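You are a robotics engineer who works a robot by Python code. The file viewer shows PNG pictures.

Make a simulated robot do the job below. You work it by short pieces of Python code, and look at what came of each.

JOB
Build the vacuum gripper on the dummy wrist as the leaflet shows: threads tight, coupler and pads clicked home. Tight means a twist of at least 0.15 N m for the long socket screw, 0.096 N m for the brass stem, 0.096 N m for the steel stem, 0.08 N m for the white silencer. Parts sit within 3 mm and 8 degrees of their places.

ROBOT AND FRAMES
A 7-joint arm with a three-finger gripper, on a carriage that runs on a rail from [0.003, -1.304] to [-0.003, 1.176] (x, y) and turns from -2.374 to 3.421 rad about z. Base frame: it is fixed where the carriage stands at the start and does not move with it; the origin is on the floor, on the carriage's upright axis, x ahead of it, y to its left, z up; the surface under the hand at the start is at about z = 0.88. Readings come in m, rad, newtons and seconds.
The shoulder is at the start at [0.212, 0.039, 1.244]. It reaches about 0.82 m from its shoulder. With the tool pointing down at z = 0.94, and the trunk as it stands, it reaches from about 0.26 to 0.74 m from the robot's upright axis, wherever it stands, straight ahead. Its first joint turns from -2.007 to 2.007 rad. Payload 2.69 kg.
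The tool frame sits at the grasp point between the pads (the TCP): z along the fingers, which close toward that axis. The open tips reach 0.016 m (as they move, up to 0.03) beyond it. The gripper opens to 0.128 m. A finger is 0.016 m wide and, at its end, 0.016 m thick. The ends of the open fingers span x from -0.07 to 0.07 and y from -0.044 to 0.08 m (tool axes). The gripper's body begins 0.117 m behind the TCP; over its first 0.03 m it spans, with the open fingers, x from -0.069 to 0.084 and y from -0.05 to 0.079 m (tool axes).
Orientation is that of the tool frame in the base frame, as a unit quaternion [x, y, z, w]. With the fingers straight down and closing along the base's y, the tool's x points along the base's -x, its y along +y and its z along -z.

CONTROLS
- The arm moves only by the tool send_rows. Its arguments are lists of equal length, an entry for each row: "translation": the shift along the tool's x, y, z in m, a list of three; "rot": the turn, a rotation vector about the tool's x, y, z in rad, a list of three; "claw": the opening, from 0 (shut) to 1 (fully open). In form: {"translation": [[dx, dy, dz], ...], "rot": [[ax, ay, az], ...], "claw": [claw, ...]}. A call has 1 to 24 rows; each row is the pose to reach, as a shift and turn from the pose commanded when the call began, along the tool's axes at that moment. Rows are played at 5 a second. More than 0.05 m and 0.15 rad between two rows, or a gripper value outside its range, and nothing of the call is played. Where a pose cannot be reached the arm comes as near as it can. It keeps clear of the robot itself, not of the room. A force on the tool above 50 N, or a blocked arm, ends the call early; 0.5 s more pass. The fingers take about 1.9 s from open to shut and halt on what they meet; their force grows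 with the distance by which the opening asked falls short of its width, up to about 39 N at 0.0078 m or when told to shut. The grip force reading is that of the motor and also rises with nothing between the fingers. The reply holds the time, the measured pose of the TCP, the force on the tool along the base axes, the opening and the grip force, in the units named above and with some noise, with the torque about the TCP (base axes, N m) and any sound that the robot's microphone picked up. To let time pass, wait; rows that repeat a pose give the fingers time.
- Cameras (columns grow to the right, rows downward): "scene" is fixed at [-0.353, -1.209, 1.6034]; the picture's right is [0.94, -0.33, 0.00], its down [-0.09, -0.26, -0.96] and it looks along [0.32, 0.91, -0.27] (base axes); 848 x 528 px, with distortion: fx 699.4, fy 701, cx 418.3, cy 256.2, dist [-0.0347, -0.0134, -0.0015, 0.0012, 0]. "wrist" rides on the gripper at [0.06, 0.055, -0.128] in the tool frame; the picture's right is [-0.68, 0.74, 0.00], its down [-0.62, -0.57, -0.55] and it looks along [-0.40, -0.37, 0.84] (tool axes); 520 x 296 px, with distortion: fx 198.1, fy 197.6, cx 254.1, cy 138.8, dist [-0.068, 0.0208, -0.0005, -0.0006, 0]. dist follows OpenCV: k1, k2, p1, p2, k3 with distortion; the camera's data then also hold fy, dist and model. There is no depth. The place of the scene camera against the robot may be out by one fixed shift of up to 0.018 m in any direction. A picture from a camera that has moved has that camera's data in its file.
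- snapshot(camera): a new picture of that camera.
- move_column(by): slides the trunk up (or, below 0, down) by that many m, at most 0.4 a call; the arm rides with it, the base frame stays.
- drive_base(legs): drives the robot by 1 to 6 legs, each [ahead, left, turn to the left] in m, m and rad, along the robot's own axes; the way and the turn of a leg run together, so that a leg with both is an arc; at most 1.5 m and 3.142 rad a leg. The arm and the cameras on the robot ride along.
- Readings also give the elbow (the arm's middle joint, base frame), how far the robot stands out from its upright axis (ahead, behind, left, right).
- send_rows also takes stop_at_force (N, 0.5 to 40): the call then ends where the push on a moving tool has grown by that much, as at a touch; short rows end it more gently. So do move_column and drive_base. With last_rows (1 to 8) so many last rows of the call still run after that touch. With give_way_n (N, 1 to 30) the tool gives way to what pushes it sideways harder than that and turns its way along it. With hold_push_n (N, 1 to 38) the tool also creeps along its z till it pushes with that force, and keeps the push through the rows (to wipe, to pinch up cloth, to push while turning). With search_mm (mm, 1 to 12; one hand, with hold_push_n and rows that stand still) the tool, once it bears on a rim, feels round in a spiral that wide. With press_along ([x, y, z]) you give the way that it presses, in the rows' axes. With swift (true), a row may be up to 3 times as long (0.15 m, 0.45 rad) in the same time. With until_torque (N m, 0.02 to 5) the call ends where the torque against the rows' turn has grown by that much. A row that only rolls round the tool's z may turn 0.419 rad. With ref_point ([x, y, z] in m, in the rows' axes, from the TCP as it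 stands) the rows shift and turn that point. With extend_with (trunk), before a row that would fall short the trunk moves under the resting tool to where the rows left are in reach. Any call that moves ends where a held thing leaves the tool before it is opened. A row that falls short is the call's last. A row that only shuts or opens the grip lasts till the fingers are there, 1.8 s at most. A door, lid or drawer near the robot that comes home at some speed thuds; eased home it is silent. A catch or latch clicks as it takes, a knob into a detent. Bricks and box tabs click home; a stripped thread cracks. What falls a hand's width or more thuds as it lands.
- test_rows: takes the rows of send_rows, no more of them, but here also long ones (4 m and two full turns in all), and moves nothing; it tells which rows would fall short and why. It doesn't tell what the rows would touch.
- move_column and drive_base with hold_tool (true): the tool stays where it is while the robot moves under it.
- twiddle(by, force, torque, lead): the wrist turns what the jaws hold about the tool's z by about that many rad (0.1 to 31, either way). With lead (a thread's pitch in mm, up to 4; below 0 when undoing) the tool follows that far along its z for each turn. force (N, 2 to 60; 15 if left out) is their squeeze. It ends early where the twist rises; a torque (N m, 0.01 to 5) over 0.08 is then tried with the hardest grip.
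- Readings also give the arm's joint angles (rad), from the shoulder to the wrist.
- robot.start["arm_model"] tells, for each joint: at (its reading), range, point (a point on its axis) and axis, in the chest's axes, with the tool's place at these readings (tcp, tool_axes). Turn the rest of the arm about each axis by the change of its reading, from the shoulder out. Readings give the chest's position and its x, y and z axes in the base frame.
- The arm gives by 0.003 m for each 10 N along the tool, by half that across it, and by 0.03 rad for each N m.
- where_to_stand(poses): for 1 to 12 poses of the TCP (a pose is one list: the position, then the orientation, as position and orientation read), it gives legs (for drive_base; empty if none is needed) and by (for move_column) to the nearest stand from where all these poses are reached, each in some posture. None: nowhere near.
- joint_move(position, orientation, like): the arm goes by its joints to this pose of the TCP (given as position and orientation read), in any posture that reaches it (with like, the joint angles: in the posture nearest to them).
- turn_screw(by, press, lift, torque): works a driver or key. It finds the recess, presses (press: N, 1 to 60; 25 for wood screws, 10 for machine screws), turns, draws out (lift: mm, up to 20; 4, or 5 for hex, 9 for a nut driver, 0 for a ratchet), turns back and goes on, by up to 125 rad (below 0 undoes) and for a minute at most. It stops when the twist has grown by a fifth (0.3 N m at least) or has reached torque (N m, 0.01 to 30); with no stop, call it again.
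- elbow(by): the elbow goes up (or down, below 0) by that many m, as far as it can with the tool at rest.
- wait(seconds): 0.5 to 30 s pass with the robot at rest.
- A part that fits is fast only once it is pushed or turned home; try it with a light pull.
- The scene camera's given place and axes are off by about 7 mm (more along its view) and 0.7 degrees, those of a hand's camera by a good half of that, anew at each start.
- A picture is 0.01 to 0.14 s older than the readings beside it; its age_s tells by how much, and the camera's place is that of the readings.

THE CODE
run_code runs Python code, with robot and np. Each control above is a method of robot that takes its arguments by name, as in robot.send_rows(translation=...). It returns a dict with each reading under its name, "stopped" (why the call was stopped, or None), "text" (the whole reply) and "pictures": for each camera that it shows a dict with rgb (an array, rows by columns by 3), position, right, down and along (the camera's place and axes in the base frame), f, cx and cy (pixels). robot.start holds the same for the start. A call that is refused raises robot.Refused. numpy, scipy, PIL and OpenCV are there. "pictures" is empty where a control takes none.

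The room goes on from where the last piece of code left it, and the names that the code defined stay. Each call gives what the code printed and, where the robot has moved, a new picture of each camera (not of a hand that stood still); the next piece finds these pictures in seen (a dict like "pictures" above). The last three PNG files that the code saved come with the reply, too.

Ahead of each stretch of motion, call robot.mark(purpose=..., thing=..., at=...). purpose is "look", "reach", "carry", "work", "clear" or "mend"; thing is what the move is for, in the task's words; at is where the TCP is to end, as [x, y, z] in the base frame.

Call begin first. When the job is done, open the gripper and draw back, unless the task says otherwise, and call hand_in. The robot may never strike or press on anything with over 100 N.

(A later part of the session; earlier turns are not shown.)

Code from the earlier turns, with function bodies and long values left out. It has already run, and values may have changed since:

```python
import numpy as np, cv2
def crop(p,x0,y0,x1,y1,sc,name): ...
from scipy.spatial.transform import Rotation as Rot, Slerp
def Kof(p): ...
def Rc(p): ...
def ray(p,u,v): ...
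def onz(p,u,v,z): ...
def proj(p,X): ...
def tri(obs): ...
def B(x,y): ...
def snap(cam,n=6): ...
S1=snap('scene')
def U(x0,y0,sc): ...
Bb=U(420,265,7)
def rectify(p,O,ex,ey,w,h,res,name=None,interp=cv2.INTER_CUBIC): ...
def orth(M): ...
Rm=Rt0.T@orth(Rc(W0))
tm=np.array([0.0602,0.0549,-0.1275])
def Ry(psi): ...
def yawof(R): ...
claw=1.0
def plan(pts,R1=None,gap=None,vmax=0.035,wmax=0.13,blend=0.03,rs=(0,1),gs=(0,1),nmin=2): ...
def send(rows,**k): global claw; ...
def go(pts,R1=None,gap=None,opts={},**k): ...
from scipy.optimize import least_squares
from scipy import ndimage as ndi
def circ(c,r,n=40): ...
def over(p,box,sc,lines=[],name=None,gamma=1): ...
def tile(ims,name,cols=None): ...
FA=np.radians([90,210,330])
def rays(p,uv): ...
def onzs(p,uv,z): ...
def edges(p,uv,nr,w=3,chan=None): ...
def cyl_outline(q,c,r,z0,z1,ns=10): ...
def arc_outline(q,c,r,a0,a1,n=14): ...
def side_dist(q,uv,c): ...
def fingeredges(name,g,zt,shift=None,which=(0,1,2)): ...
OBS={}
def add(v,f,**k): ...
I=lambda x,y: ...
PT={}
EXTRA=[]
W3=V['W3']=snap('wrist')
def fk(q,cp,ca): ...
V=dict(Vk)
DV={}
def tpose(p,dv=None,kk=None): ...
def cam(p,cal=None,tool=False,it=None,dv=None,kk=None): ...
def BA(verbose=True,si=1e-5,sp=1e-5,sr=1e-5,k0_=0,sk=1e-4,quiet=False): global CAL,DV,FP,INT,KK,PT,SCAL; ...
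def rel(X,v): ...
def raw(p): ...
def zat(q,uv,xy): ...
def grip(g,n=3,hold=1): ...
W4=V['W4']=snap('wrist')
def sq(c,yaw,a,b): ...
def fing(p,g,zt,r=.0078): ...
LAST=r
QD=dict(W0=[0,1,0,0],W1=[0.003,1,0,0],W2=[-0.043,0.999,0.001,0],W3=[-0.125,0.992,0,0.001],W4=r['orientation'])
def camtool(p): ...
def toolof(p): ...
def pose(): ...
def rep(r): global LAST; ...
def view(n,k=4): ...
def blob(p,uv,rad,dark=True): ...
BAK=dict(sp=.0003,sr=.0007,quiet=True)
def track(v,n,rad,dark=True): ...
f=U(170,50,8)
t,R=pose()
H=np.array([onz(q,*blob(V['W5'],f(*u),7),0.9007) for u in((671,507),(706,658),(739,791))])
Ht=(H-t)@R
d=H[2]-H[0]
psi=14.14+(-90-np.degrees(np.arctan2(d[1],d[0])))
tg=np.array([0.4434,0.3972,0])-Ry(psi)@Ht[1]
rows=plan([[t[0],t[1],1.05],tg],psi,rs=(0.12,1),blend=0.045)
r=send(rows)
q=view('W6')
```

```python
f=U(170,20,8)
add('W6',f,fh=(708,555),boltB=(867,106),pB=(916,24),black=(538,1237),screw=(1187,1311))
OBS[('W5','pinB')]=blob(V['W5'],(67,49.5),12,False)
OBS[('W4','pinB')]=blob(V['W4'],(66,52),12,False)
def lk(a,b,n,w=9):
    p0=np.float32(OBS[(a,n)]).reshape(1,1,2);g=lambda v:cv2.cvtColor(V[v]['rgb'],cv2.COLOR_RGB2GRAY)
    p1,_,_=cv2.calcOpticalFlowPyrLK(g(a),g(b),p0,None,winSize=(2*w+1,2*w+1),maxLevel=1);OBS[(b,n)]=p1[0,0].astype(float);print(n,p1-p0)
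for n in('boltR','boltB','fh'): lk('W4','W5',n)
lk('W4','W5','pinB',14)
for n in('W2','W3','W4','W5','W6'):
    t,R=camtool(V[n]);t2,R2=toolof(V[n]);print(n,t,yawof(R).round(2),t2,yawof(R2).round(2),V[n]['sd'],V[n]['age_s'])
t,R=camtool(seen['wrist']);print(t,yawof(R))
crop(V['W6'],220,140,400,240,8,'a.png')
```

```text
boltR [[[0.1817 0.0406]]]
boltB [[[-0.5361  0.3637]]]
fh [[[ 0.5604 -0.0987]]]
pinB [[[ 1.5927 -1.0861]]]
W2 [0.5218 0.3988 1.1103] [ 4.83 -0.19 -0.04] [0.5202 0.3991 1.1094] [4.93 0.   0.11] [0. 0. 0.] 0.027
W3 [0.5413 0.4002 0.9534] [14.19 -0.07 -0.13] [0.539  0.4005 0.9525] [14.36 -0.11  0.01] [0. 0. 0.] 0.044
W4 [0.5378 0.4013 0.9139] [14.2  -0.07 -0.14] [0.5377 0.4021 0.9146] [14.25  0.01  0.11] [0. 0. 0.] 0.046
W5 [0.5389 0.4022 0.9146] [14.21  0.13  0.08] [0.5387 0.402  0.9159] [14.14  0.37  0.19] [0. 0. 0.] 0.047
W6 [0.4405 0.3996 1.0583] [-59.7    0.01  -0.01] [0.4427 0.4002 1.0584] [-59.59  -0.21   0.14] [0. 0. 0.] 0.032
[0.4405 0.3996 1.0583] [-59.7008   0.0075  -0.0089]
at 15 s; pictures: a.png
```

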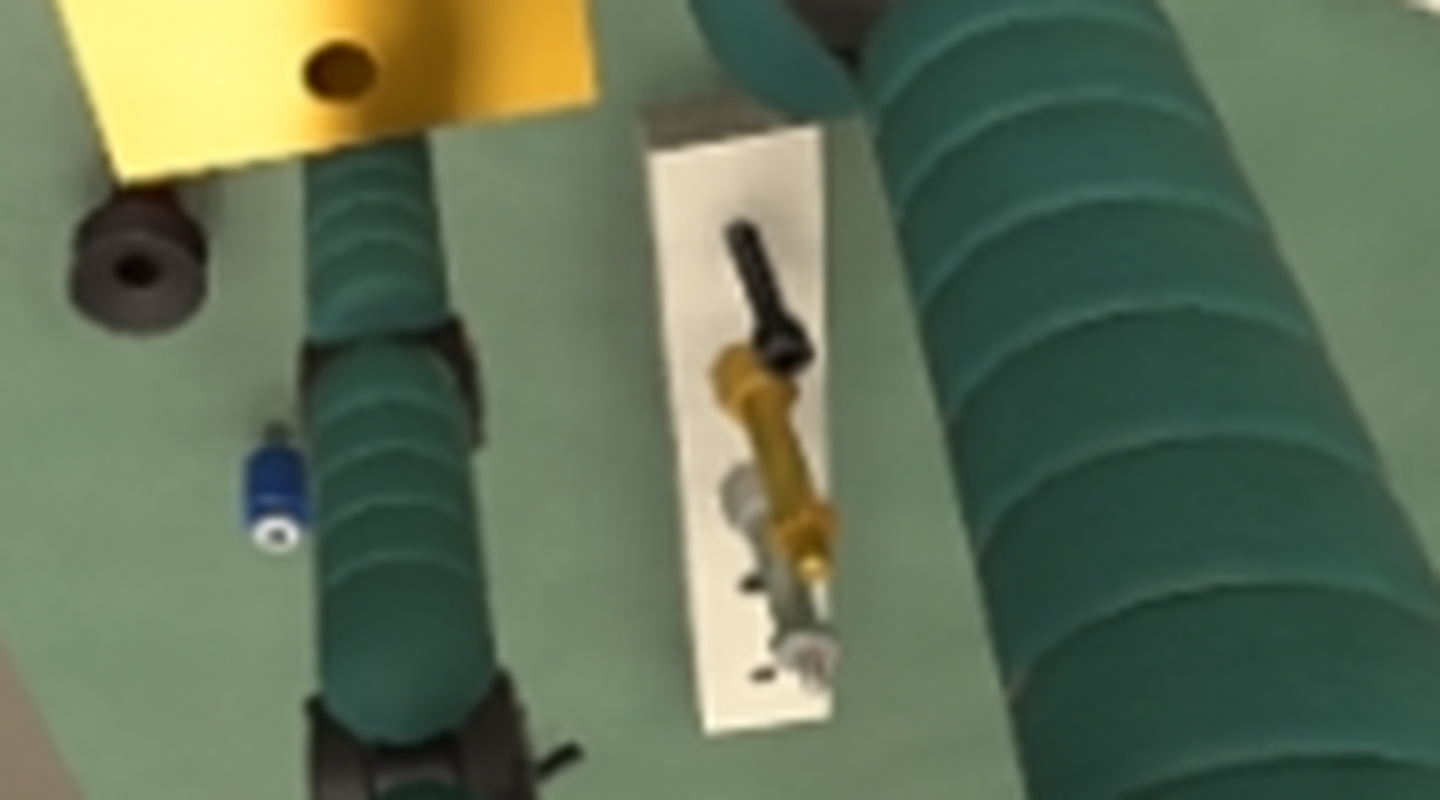

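```python
def toolof(p):
    t1,R1=camtool(p);t2,R2=np.array(p['rd'],float),Rot.from_quat(p['rq']).as_matrix()
    return (t1+t2)/2,orth(R1+R2)
def pose():
    p=dict(robot.snapshot(camera='wrist')['pictures']['wrist']);p['rd']=LAST['position'];p['rq']=LAST['orientation'];return toolof(p)
def tpose(p,dv=None,kk=None):
    if 'tp' not in p: p['tp']=toolof(p)
    t,Rt=p['tp'];dv=DV.get(p.get('name'),np.zeros(6)) if dv is None else dv
    return t+dv[:3],Rot.from_rotvec(dv[3:]).as_matrix()@Rt
for n in V:
    if n[0]=='W': tpose(V[n])
def view(n,k=4):
    p=snap('wrist',k);p['name']=n;p['rd']=np.array(LAST['position']);p['rq']=LAST['orientation'];p['gap']=LAST['finger_gap'];tpose(p);V[n]=p;return raw(p)
def fing(p,g,zt,r=.0078):
    t,R=tpose(p);return [t+circ([np.cos(a)*(g/2+.0085),np.sin(a)*(g/2+.0085),zt],r)@R.T for a in FA]
add('W6',U(220,140,8),blue=(277,535),rs=(764,675),brass=(814,570),steel=(822,684),screw=(787,352),black=(138,277))
add('W6',U(170,20,8),pinS=(687,508),boltL=(418,208),pL=(346,160));add('W2',U(165,0,10),pinS=(617,238));add('S1',Bb,boltL=(408,356),pinS=(541,178),pinB=(582,205))
for n in('y1','y2','y3','y4'):
    for v in('W1','W2'): OBS.pop((v,n),None)
for n,u in(('ys',(671,507)),('yc',(706,658)),('yb',(739,791))): OBS[('W4',n)]=blob(W4,OBS[('W4',n)],7);OBS[('W3',n)]=blob(W3,OBS[('W3',n)],6)
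OBS[('W3','fh')]=blob(W3,OBS[('W3','fh')],10)
fingeredges('W6',.0667,.029,which=(0,2))
BAK=dict(sp=.0008,sr=.002,quiet=True)
BA(True,**BAK)
```

```text
cost 156.4 CAL [ 0.0025 -0.0015  0.0006  0.0039 -0.0071 -0.0037] sd [0.0003 0.0003 0.0006 0.0016 0.0015 0.0007] 
SCAL [-0.0018  0.0104 -0.0133 -0.0063  0.0085 -0.0069] FP [0.0078 0.0073 0.0081] INT [-0. -0. -0.  0. -0.] KK -0.00 +-0.00
W0 rms 0.25 dv mm/mrad [ 0.1  0.1 -0.1 -1.1  0.6 -0. ] []
W1 rms 0.23 dv mm/mrad [ 0.  -0.5 -0.1 -1.9  0.5 -1.4] [('brass', [-0.8, 0.6])]
W2 rms 0.18 dv mm/mrad [-0.7  0.6  0.9  0.7 -1.4 -0.2] []
S1 rms 0.20 dv mm/mrad [0.] [('orange', [-0.3, 1.0])]
W3 rms 0.10 dv mm/mrad [ 0.3 -0.4  0.3  0.6 -1.1  1.1] []
W4 rms 0.07 dv mm/mrad [ 0.6 -0.1 -0.1 -0.2  0.8  0.8] []
W5 rms 0.11 dv mm/mrad [-0.5 -0.2 -0.4  0.1  1.3  1.4] []
W6 rms 0.25 dv mm/mrad [ 0.1  0.4 -0.4  1.5 -0.  -1.3] []
leafBR [0.6499 0.2487 0.885 ] [0.0008 0.0008 0.0012]
rs [0.5146 0.0116 0.8964] [0.0007 0.001  0.0011]
rb [0.5145 0.0597 0.8964] [0.0007 0.0009 0.0012]
orange [0.6115 0.1818 0.9069] [0.0007 0.0008 0.0012]
brass [0.5136 0.1558 0.961 ] [0.0005 0.0008 0.0009]
steel [0.5142 0.1075 0.9603] [0.0005 0.0008 0.0009]
cart [ 0.6104 -0.0655  0.9207] [0.0008 0.0012 0.0011]
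rc1 [ 0.4947 -0.0169  0.8975] [0.0008 0.0012 0.002 ]
rc2 [ 0.5356 -0.0173  0.8981] [0.0009 0.0012 0.0021]
sil [0.5611 0.277  0.9239] [0.0006 0.0007 0.0011]
black [0.37   0.2284 0.9079] [0.0006 0.0008 0.0011]
blue [0.3845 0.1361 0.914 ] [0.0006 0.0009 0.0011]
screw [0.5142 0.2033 0.9396] [0.0005 0.0008 0.0009]
fh [0.4446 0.3966 0.9412] [0.0004 0.0004 0.001 ]
boltF [0.4057 0.3426 0.8907] [0.0005 0.0006 0.0012]
boltR [0.4836 0.3428 0.8908] [0.0004 0.0005 0.0011]
boltB [0.4834 0.4504 0.8944] [0.0005 0.0004 0.0024]
ys [0.5265 0.4053 0.8988] [0.0005 0.0004 0.0012]
yc [0.5436 0.4004 0.8992] [0.0006 0.0005 0.0011]
yb [0.5609 0.3954 0.8993] [0.0006 0.0005 0.0011]
pF [0.3959 0.3325 0.887 ] [0.0007 0.0011 0.0036]
pR [0.4937 0.3331 0.8888] [0.0005 0.0009 0.0019]
pB [0.493  0.4608 0.8914] [0.0005 0.0005 0.0026]
leafBL [0.6584 0.6683 0.8852] [0.0014 0.0015 0.0023]
leafTR [0.8012 0.2469 1.1441] [0.0014 0.0009 0.0011]
y1 [0.5098 0.3801 0.8966] [0.001  0.0012 0.0031]
y2 [0.5247 0.4352 0.8989] [0.0014 0.0004 0.0036]
y3 [0.5798 0.4194 0.897 ] [0.002  0.0005 0.0028]
y4 [0.5655 0.364  0.8953] [0.0017 0.0013 0.0028]
pinB [0.4443 0.3783 0.9723] [0.0004 0.0005 0.0009]
pinS [0.4445 0.4145 0.9718] [0.0004 0.0005 0.0012]
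boltL [0.4057 0.4504 0.8906] [0.0006 0.0006 0.0013]
at 15 s; pictures: none, as the robot has not moved
```

```python
def aim(X,psi,v):
    "target in the fitted frame -> target in the frame of the present readings"
    t,R=tpose(V[v]);t0,Rr=V[v]['tp'];Rt=Ry(psi) if np.isscalar(psi) else psi
    return t0+Rr@R.T@(np.array(X)-t),Rr@R.T@Rt
q=cam(V['W5']);t,R=tpose(V['W5']);f=U(170,50,8)
H=np.array([onz(q,*blob(V['W5'],f(*u),7),0.8994) for u in((671,507),(706,658),(739,791))]);print(H,np.linalg.norm(H[2]-H[0]));Ht=(H-t)@R;print(Ht)
C0=np.array([0.4445,0.3965,0.941]);psi=-59.8
tg=C0-Ry(psi)@Ht[1];tg[2]=0.972+0.005+0.019+Ht[1][2];print(tg,[tg+Ry(psi)@h for h in Ht])
X,Rr=aim(tg,psi,'W6')
r=go([X],Rr,vmax=0.015)
q=view('W7')
over(q,(170,0,340,170),8,[PT[n] for n in('boltB','boltL','pB')]+[circ(C0,.0315)],'a.png')
```

```text
[[0.526  0.4055 0.8994]
 [0.5432 0.4005 0.8994]
 [0.5605 0.3956 0.8994]] 0.03583204215335839
[[ 0.0109  0.0065  0.0155]
 [-0.0045 -0.0027  0.0154]
 [-0.02   -0.0116  0.0153]]
[0.4446 0.4017 1.0114] [array([0.4446, 0.4144, 0.9959]), array([0.4445, 0.3965, 0.996 ]), array([0.4446, 0.3786, 0.9961])]
t 15.9 pos [0.4444 0.4025 1.0118] ypr [-59.53  -0.04   0.12] F [0.1, -0.6, -1.9] T [0.02, -0.02, -0.02] gap 0.0667 gf 35.2 stop None q [-0.613, 0.771, 0.463, 2.391, -0.073, 0.33, 0.78]
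at 16 s; pictures: scene, wrist, a.png
```

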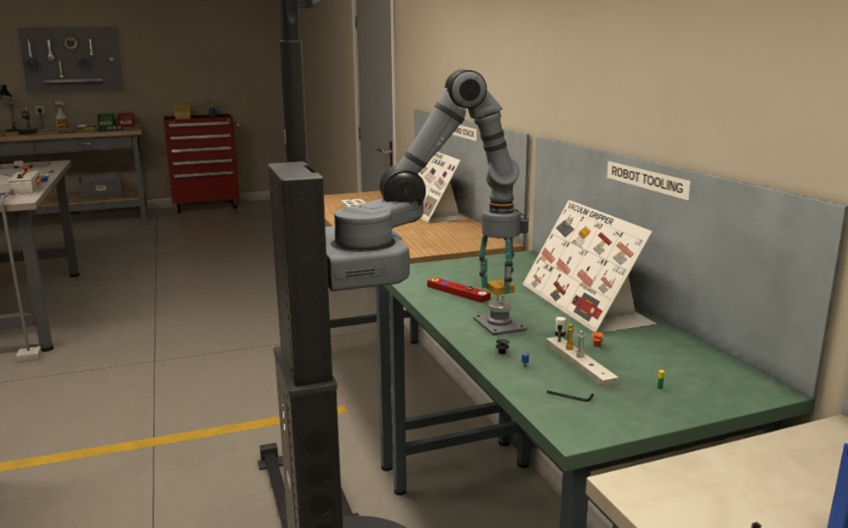

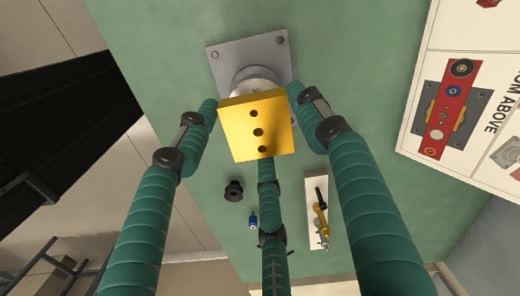

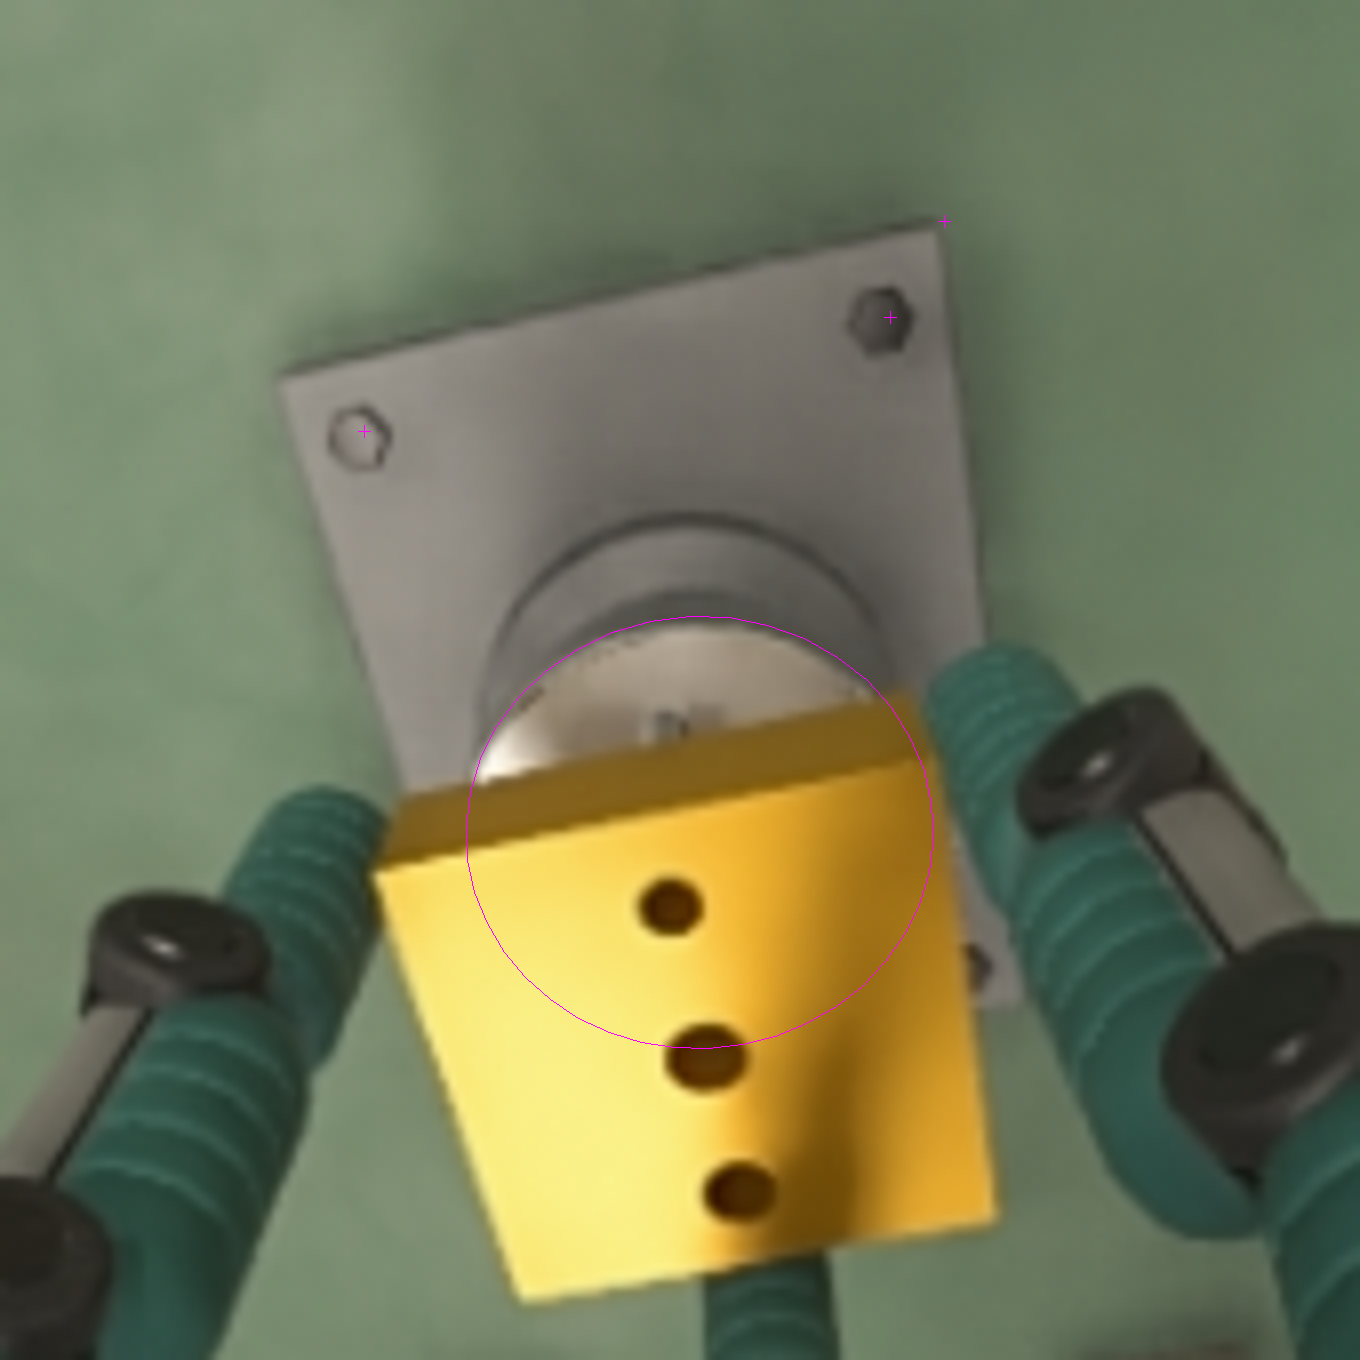

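```python
def transfer(a,b,n,half=0.009,show=True,minc=0.85,srch=0.005):
    "match a level patch round point n from view a in view b"
    qa,qb=cam(V[a]),cam(V[b]);Xa=onz(qa,*OBS[(a,n)],PT[n][2]);res=0.0002
    g=lambda q,X,h:rectify(q,X-[h,h,0],[1,0,0],[0,1,0],2*h+1e-9,2*h+1e-9,res).astype(np.float32)
    T=g(qa,Xa,half);S=g(qb,PT[n],half+srch);M=cv2.matchTemplate(S,T,cv2.TM_CCOEFF_NORMED);_,c,_,(i,j)=cv2.minMaxLoc(M)
    d=np.array([i*res-srch,j*res-srch,0]);u=proj(qb,PT[n]+d);ok=c>minc and 3<u[0]<517 and 3<u[1]<293 and np.abs(d).max()<srch-res
    if ok: OBS[(b,n)]=u
    if show: print(n,'c %.2f'%c,'d',d[:2],'ok' if ok else 'NO')
def loc(v,sp=.0008,sr=.002):
    ns=[n for (w,n) in OBS if w==v and n in PT];X=np.array([PT[n] for n in ns]);u=np.array([OBS[(v,n)] for n in ns])
    f=lambda d:np.r_[(np.atleast_2d(proj(cam(V[v],dv=d),X))-u).ravel()/.25,d/([sp]*3+[sr]*3)]
    so=least_squares(f,np.zeros(6),x_scale=.001,loss='soft_l1',f_scale=2);DV[v]=so.x;t,R=tpose(V[v])
    print(v,'n',len(ns),'dv',(1e3*so.x).round(1),'rms %.2f'%(np.sqrt((so.fun[:-6]**2).mean())*.25),'tool',t,yawof(R).round(2));return t,R
add('W7',U(170,0,8),boltL=(359,439),boltB=(880,321),pB=(939,227),pL=(274,382))
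for n in('black','blue','rs','screw'): transfer('W6','W7',n)
for n in('boltL','boltB'): print(OBS[('W7',n)]);transfer('W6','W7',n);print(OBS[('W7',n)])
EXTRA[:]=[lambda P,c,it:[(P[n][2]-P['boltR'][2])/.0002 for n in('boltB','boltL','boltF')]+[(P[n][2]-P['pR'][2])/.0003 for n in('pB','pF','pL')]+[(P['ys'][2]-P[n][2])/.0002 for n in('yb','yc','y1','y2','y3','y4')]]
BA(['fh','pinB','pinS','yc','boltB'],**BAK)
q=cam(V['W5']);t,R=tpose(V['W5']);f=U(170,50,8)
H=np.array([onz(q,*blob(V['W5'],f(*u),7),PT['yc'][2]) for u in((671,507),(706,658),(739,791))]);Ht=(H-t)@R
t,R=tpose(V['W7']);print(t,yawof(R),Ht@R.T+t)
```

```text
black c 0.99 d [-0.0004  0.    ] ok
blue c 0.93 d [-0.0012 -0.0026] ok
rs c 0.64 d [ 0.0006 -0.0038] NO
screw c 0.92 d [-0.0006  0.0016] ok
[214.4375  54.4375]
boltL c 0.95 d [-0.001  -0.0004] ok
[214.3914  54.0882]
[279.5625  39.6875]
boltB c 0.95 d [-0.001  -0.0002] ok
[279.9616  39.6223]
cost 164.7 CAL [ 0.0024 -0.0015  0.0004  0.004  -0.0065 -0.0036] sd [0.0003 0.0003 0.0006 0.0016 0.0014 0.0007] 
SCAL [-0.0008  0.0101 -0.0119 -0.0058  0.0106 -0.007 ] FP [0.0078 0.0072 0.0082] INT [-0. -0. -0.  0. -0.] KK -0.00 +-0.00
W0 rms 0.26 dv mm/mrad [ 0.1  0.1 -0.1 -1.   0.6 -0.1] []
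W1 rms 0.22 dv mm/mrad [ 0.1 -0.5 -0.3 -2.   0.4 -1.5] [('brass', [-0.8, 0.6])]
W2 rms 0.20 dv mm/mrad [-0.7  0.6  0.8  0.5 -1.2 -0.3] []
S1 rms 0.19 dv mm/mrad [0.] [('orange', [-0.4, 1.0])]
W3 rms 0.14 dv mm/mrad [ 0.2 -0.5 -0.   0.7 -1.   1.4] []
W4 rms 0.10 dv mm/mrad [ 0.4 -0.2 -0.1 -0.7  0.4  1.2] []
W5 rms 0.12 dv mm/mrad [-0.7 -0.4 -0.6 -0.1  1.2  1.5] []
W6 rms 0.22 dv mm/mrad [ 0.   0.4 -0.   1.9  0.7 -1.1] []
W7 rms 0.20 dv mm/mrad [ 0.5  0.6  0.4  0.2 -1.2 -0.6] []
fh [0.4444 0.3966 0.9416] [0.0004 0.0004 0.001 ]
boltB [0.4836 0.4504 0.8913] [0.0004 0.0004 0.001 ]
yc [0.5434 0.4003 0.8993] [0.0005 0.0004 0.001 ]
pinB [0.4442 0.3784 0.9727] [0.0004 0.0005 0.0009]
pinS [0.4443 0.4146 0.9722] [0.0004 0.0004 0.0011]
[0.4449 0.4031 1.0122] [-59.5693  -0.1114   0.1302] [[0.445  0.4158 0.9968]
 [0.4449 0.3979 0.9969]
 [0.4451 0.38   0.997 ]]
at 16 s; pictures: none, as the robot has not moved
```

```python
def steps(ds,gap=None,rv=None,**k):
    "rows from base-frame offsets"
    p0,Ra=pose();n=len(ds);c=claw if gap is None else gap/0.128
    return send(dict(translation=(np.array(ds,float)@Ra).tolist(),rot=[[0,0,0] if rv is None else list(Ra.T@np.array(rv))]*n,claw=[float(c)]*n),**k)
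def down(dx,dy,dz,first=0.001,st=0.004,**k):
    n=max(1,int(np.ceil((dz-first)/st)));return steps([[dx,dy,-z] for z in np.linspace(first,dz,n+1)],**k)
robot.mark(purpose="carry",thing="yellow spacer",at=[0.4442,0.4017,0.975])
r=down(-0.0008,-0.0014,0.040,st=0.0025,stop_at_force=5)
q=view('W8')
over(q,(170,0,340,170),8,[PT[n] for n in('boltB','boltL','pB')]+[circ(C0,.0315)],'a.png')
```

```text
t 19.8 pos [0.4443 0.4017 0.977 ] ypr [-59.52  -0.05   0.18] F [0.0, 0.5, -0.6] T [0.04, 0.05, -0.03] gap 0.0667 gf 35.0 stop stopped in row 17: the force on the tool changed by as much as was asked; the commanded pose now lies on the row's line, as far along as the tool got q [-0.663, 0.852, 0.6, 2.372, -0.028, 0.194, 0.775]
   >> stopped in row 17: the force on the tool changed by as much as was asked; the commanded pose now lies on the row's line, as far along as the tool got
at 20 s; pictures: scene, wrist, a.png
```

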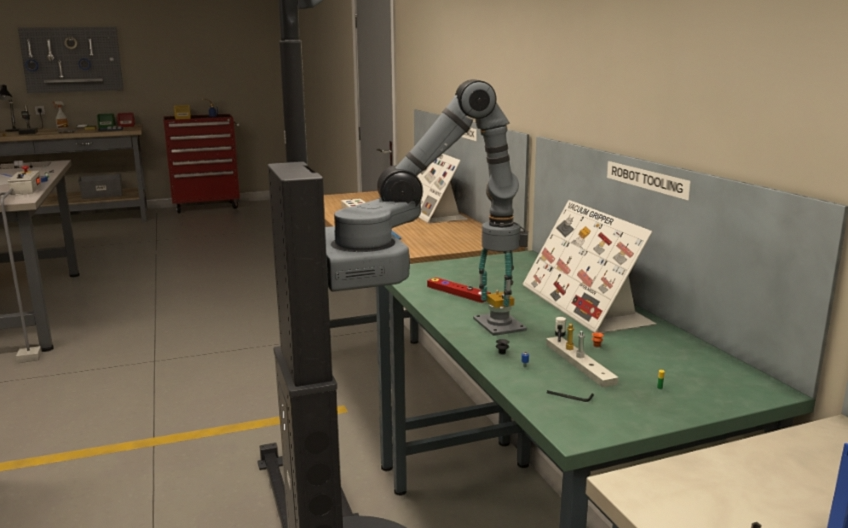

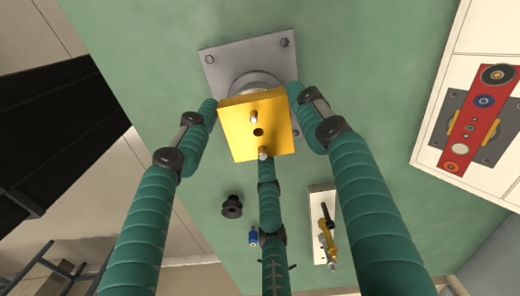

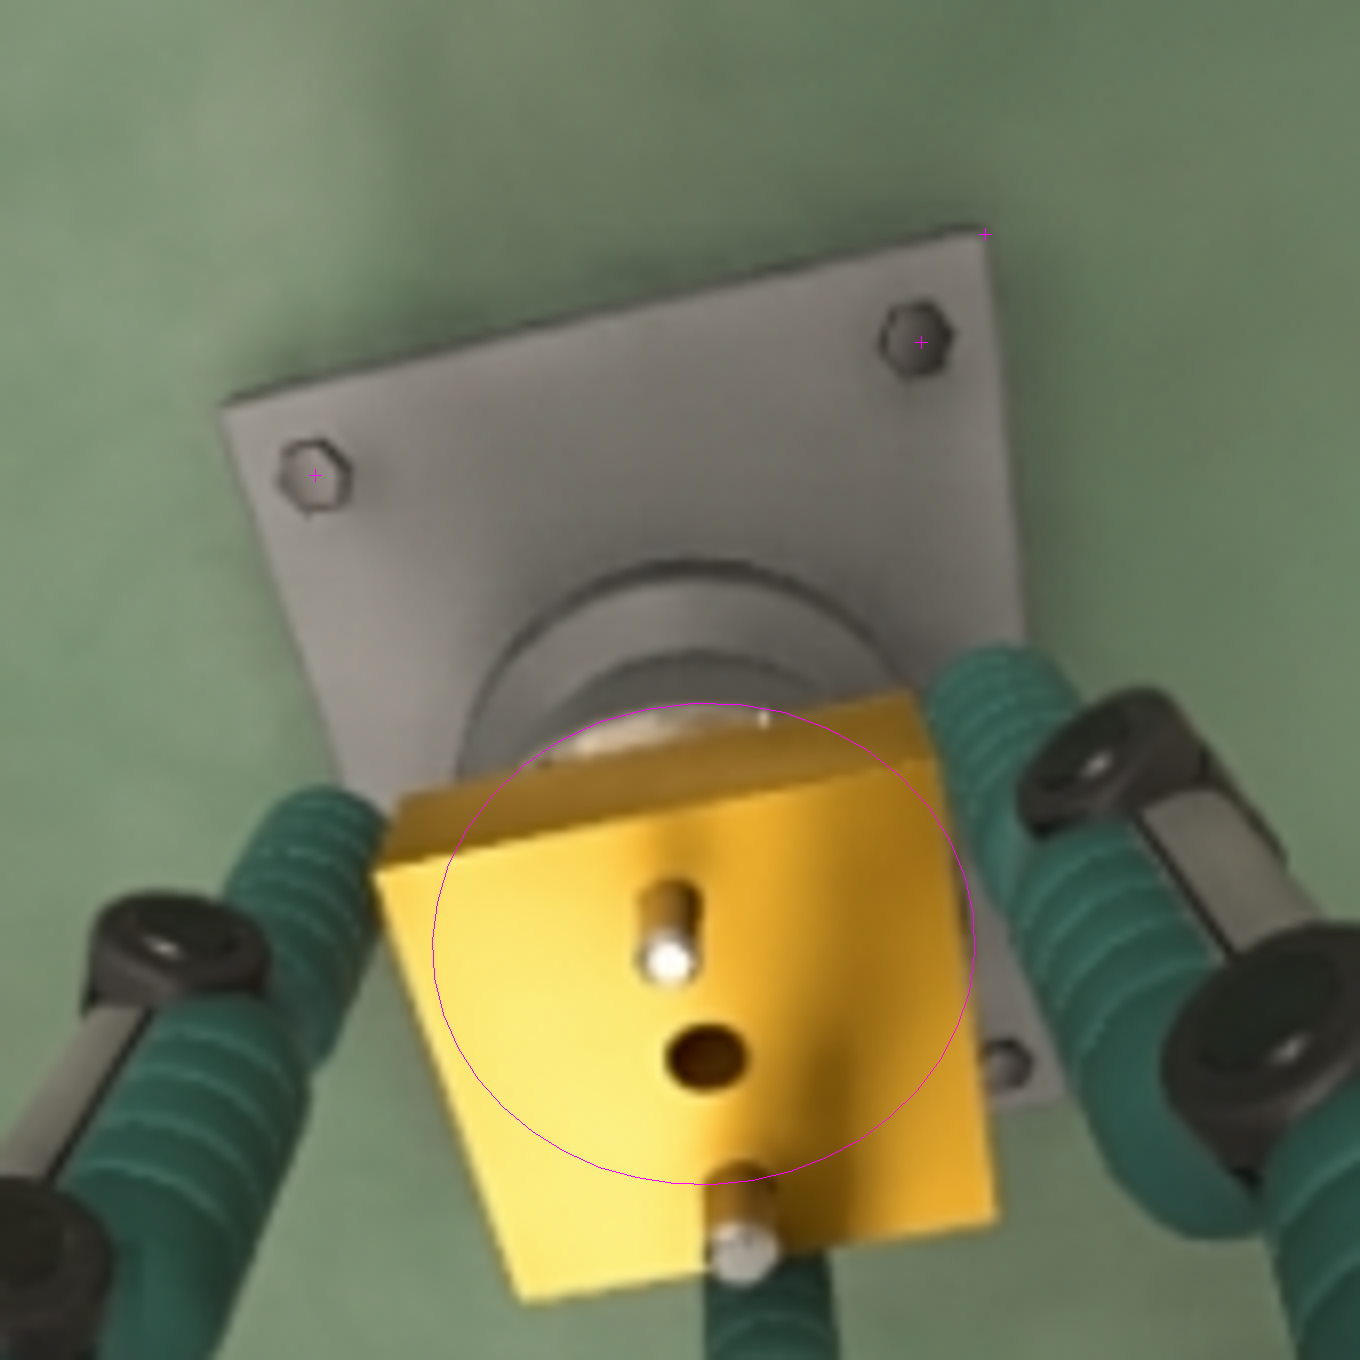

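```python
add('W8',U(170,0,8),boltL=(315,476),boltB=(917,339),pB=(986,234),pL=(218,408),pinS=(668,961),pinB=(744,1253),boltR=(1004,1066),sc=(706,1058))
for n in('black','blue'): transfer('W7','W8',n)
loc('W8')
qs=cam(S1)
RB={n:onz(qs,*Bb(*a),0.902) for n,a in dict(ry=(106,100),rbl=(177,122),rc=(264,148),rB=(297,157),rw=(437,197)).items()};print(RB)
d=RB['rw']-RB['ry'];print(np.linalg.norm(d),np.degrees(np.arctan2(d[1],d[0])))
X=onz(qs,*Bb(428,264),0.880);print(X,zat(qs,Bb(429,219),X))
c=(RB['rw']+RB['ry'])/2
t,R=pose()
rows=plan([[t[0],t[1],1.03],[c[0],c[1]-0.02,1.03],[c[0],c[1],0.99]],-62,0.08)
print(robot.test_rows(**rows)['text'])
```

```text
black c 0.99 d [0.0008 0.0012] ok
blue c 0.94 d [-0.0002 -0.0022] ok
W8 n 9 dv [ 0.  -0.1 -0.1 -0.3  0.1 -1.1] rms 0.36 tool [0.4443 0.4016 0.9769] [-59.58  -0.04   0.16]
{'ry': array([0.3983, 0.7649, 0.902 ]), 'rbl': array([0.4165, 0.7242, 0.902 ]), 'rc': array([0.4387, 0.6771, 0.902 ]), 'rB': array([0.4474, 0.6607, 0.902 ]), 'rw': array([0.4822, 0.5909, 0.902 ])}
0.1932116880900608 -64.25664110751843
[0.4696 0.5716 0.88  ] 0.9000897097051528
every row is in reach
at 20 s; pictures: scene, wrist
```

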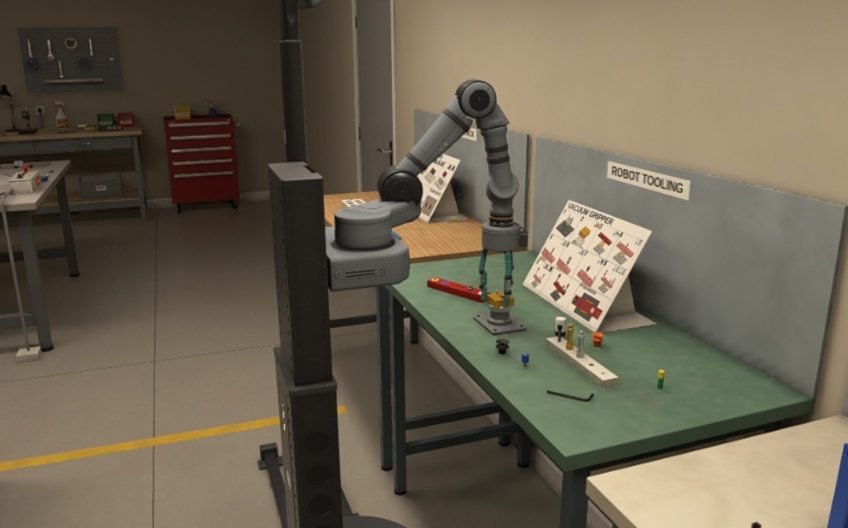

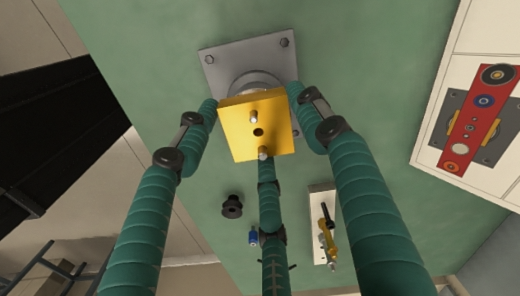

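```python
robot.mark(purpose="clear",thing="yellow spacer",at=[0.4443,0.4016,1.03])
r=grip(0.080,1,0)
t,R=pose();c=np.array([0.442,0.682,0]);n1=np.array([np.cos(np.radians(25.7)),np.sin(np.radians(25.7)),0]);g=c-0.0085*n1
robot.mark(purpose="reach",thing="red bar",at=[g[0],g[1],0.913])
r=go([[t[0],t[1],1.045],[g[0],g[1],1.035],[g[0],g[1],0.97]],-64.3,0.088,blend=0.04)
q=view('W9')
over(q,(130,0,400,200),6,[RB[n] for n in RB],'a.png')
```

```text
t 20.6 pos [0.4437 0.401  0.977 ] ypr [-59.63   0.07  -0.03] F [0.2, -0.4, -0.8] T [-0.03, 0.02, 0.01] gap 0.0797 gf 0.1 stop None q [-0.665, 0.852, 0.6, 2.37, -0.054, 0.195, 0.803]
   >> mean force: [0.19, -0.35, -0.06]
t 24.1 pos [0.4364 0.6789 0.97  ] ypr [-64.22   0.03  -0.04] F [0.3, 0.5, 0.6] T [0.02, 0.01, 0.0] gap 0.0864 gf 0.1 stop None q [-1.082, 0.527, 0.764, 1.943, -0.129, 0.501, 1.541]
at 24 s; pictures: scene, wrist, a.png
```

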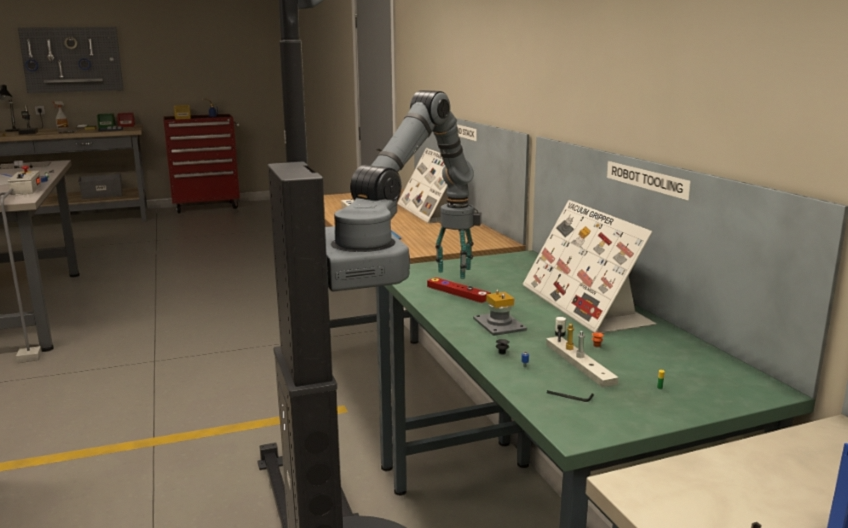

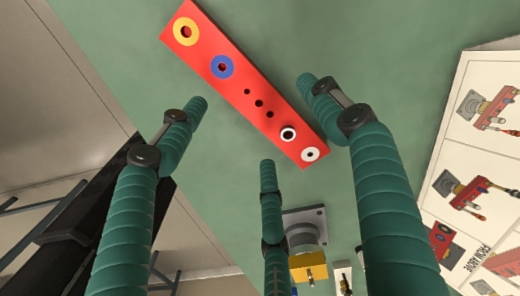

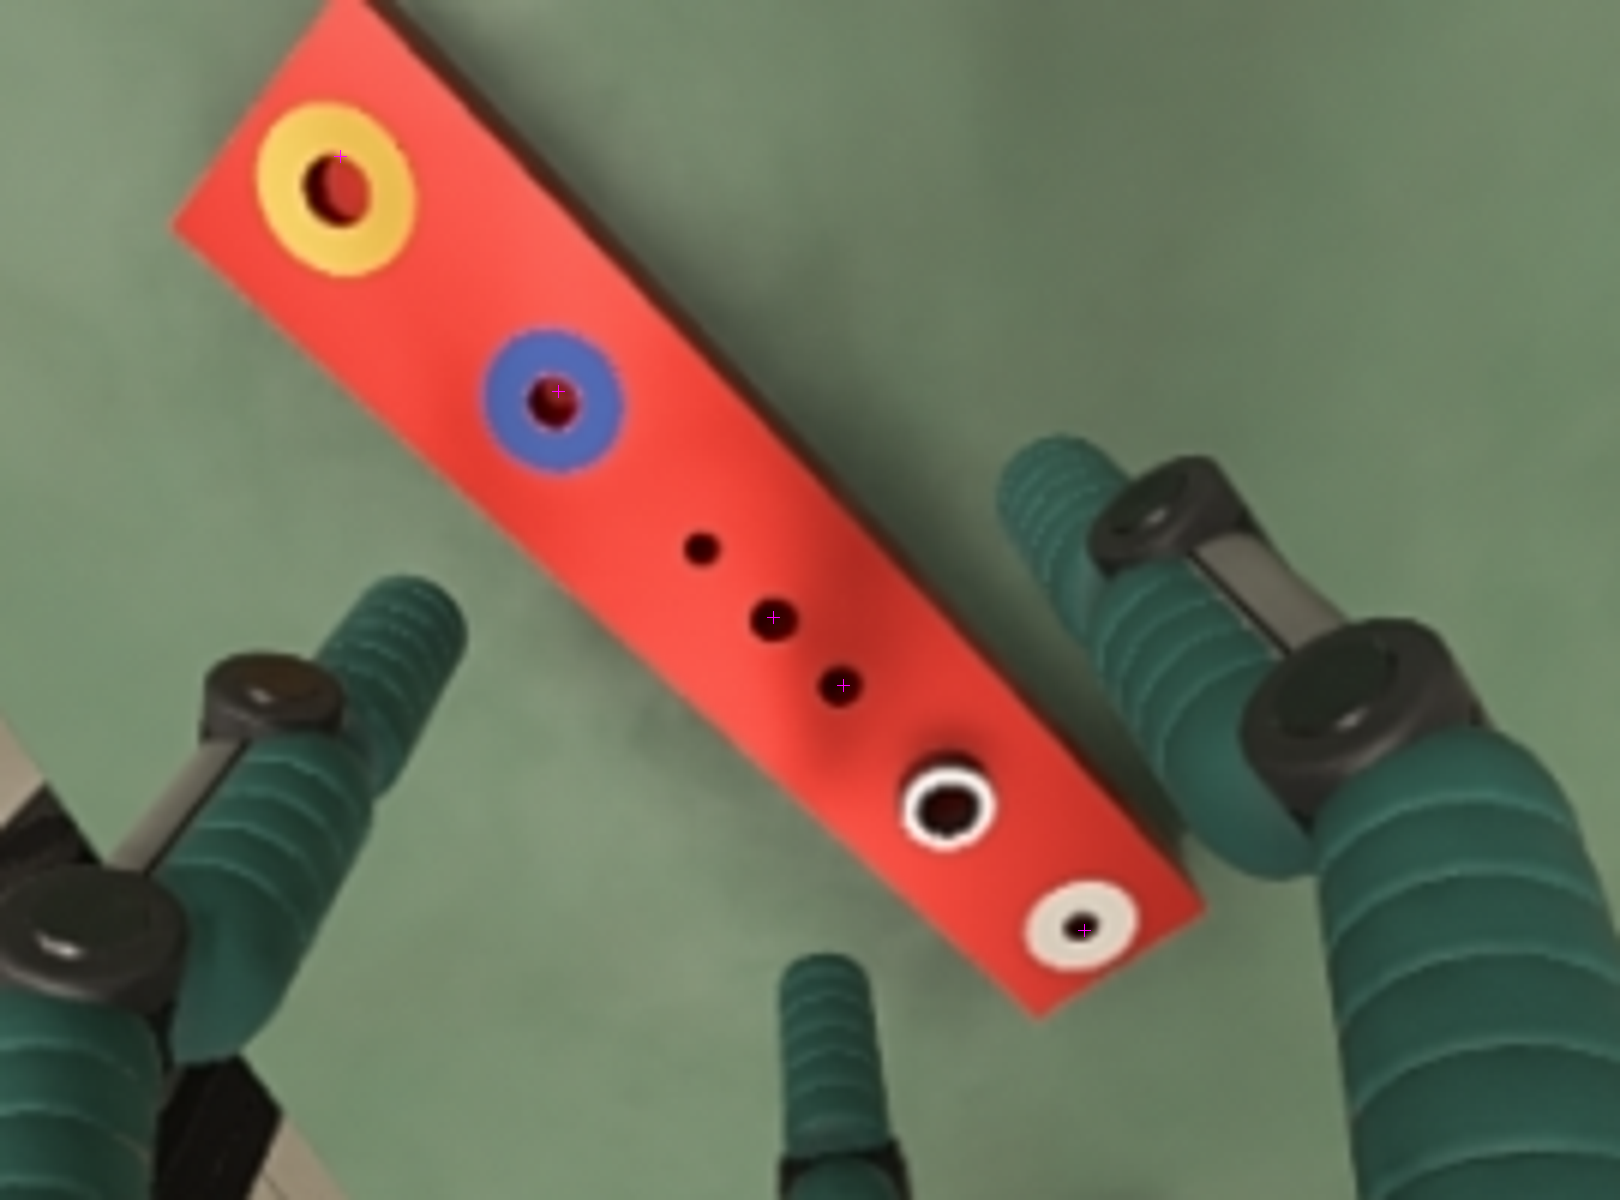

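```python
def fitcirc(q,c,r,w=2,a0=0,a1=2*np.pi,n=36,fixr=False,show=True,minst=5,chan=None,iters=2):
    c=np.array(c,float)
    for it in range(iters):
        u,nr=arc_outline(q,c,r,a0,a1-(a1-a0)/n,n);e,st=edges(q,u,nr,w,chan);ok=(st>minst)&(e[:,0]>1)&(e[:,1]>1)&(e[:,0]<518)&(e[:,1]<294)
        P=onzs(q,e[ok],c[2])[:,:2]
        so=least_squares(lambda x:np.r_[np.linalg.norm(P-x[:2],axis=1)-x[2],(x[2]-r)*(100 if fixr else 0)],[c[0],c[1],r],loss='cauchy',f_scale=.0002,x_scale=.001)
        c[:2]=so.x[:2];r=so.x[2];w=min(w,1.5)
    if show: print('circ',c,'r %.4f'%r,'n',ok.sum(),'mad mm %.2f'%(1e3*np.median(np.abs(so.fun))))
    return c,r
f=U(130,0,6);RR={}
for n,u,r0,z in(('ry',(336,189),.0125,.9),('rbl',(553,402),.0125,.9),('rS',(702,549),.0033,.9),('rc',(774,620),.0045,.9),('rB',(840,686),.0043,.9),('rs',(948,807),.010,.906),('rw',(1082,926),.0125,.9)):
    RB[n],RR[n]=fitcirc(q,onz(q,*f(*u),z),r0)
cs=np.array([onz(q,*f(*u),.9) for u in((169,226),(1037,1023),(1208,909))]);print(cs,np.linalg.norm(np.diff(cs,axis=0),axis=1))
d=RB['rw']-RB['ry'];print(np.linalg.norm(d),np.degrees(np.arctan2(d[1],d[0])));d/=np.linalg.norm(d)
print({n:((RB[n]-RB['rc'])@d).round(4) for n in RB},{n:np.cross(d,RB[n]-RB['rc'])[2].round(4) for n in RB})
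```

```text
circ [0.3949 0.7609 0.9   ] r 0.0117 n 36 mad mm 0.02
circ [0.4146 0.7224 0.9   ] r 0.0113 n 36 mad mm 0.09
circ [0.4301 0.692  0.9   ] r 0.0030 n 36 mad mm 0.02
circ [0.4384 0.6757 0.9   ] r 0.0042 n 36 mad mm 0.02
circ [0.4466 0.6596 0.9   ] r 0.0040 n 36 mad mm 0.02
circ [0.4603 0.6318 0.906 ] r 0.0088 n 27 mad mm 0.15
circ [0.4818 0.5905 0.9   ] r 0.0118 n 36 mad mm 0.09
[[0.3685 0.7644 0.9   ]
 [0.4687 0.5657 0.9   ]
 [0.5084 0.5872 0.9   ]] [0.2225 0.0452]
0.19132129422243208 -62.97704125812697
{'ry': np.float64(-0.0956), 'rbl': np.float64(-0.0523), 'rc': np.float64(0.0), 'rB': np.float64(0.0181), 'rw': np.float64(0.0957), 'rS': np.float64(-0.0182), 'rs': np.float64(0.0491)} {'ry': np.float64(-0.0), 'rbl': np.float64(-0.0), 'rc': np.float64(0.0), 'rB': np.float64(-0.0), 'rw': np.float64(-0.0), 'rS': np.float64(0.0), 'rs': np.float64(-0.0004)}
at 24 s; pictures: none, as the robot has not moved
```

```python
for n in RB: OBS[('W9','t'+n)]=proj(q,RB[n])
add('W9',I,boltB=(319,212))
n1=np.array([np.cos(np.radians(27)),np.sin(np.radians(27)),0]);tg=np.array([0.4385,0.6762,0.9125])-0.0099*n1
robot.mark(purpose="reach",thing="red bar",at=tg.tolist())
r=go([tg+[0,0,0.025],tg],-63,0.083,vmax=0.014,blend=0.015)
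q=view('W10')
for n in('ry','rbl','rS','rc','rB'):
    c,_=fitcirc(q,RB[n]+[0.0002,0.0004,0.001],RR[n],w=3);OBS[('W10','t'+n)]=proj(q,c);print(tri([(cam(V[v]),*OBS[(v,'t'+n)]) for v in('W9','W10')]))
over(q,(110,0,380,220),6,[RB[n] for n in RB]+fing(q,r['finger_gap'],.028),'a.png')
```

```text
t 25.6 pos [0.4296 0.6721 0.9115] ypr [-63.13   0.19  -0.1 ] F [0.3, -0.2, -0.2] T [-0.02, 0.01, -0.01] gap 0.0835 gf 0.1 stop None q [-1.094, 0.552, 0.929, 1.948, -0.077, 0.309, 1.559]
circ [0.3957 0.7615 0.901 ] r 0.0116 n 32 mad mm 0.00
(array([0.3956, 0.7612, 0.9013]), [0.00037083241183941265, 0.00037083241183938684])
circ [0.4152 0.7233 0.901 ] r 0.0113 n 36 mad mm 0.06
(array([0.4104, 0.719 , 0.8811]), [0.0001517371612634123, 0.0001517371612634183])
circ [0.4307 0.6931 0.901 ] r 0.0031 n 36 mad mm 0.06
(array([0.4294, 0.6897, 0.893 ]), [0.0002593755426390041, 0.00025937554263902416])
circ [0.4389 0.6771 0.901 ] r 0.0043 n 36 mad mm 0.06
(array([0.4381, 0.6735, 0.8945]), [0.0002928652872138659, 0.0002928652872139919])
circ [0.4471 0.6611 0.901 ] r 0.0041 n 36 mad mm 0.02
(array([0.4467, 0.6579, 0.8963]), [0.0003391974677085471, 0.0003391974677085445])
at 26 s; pictures: scene, wrist, a.png
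```

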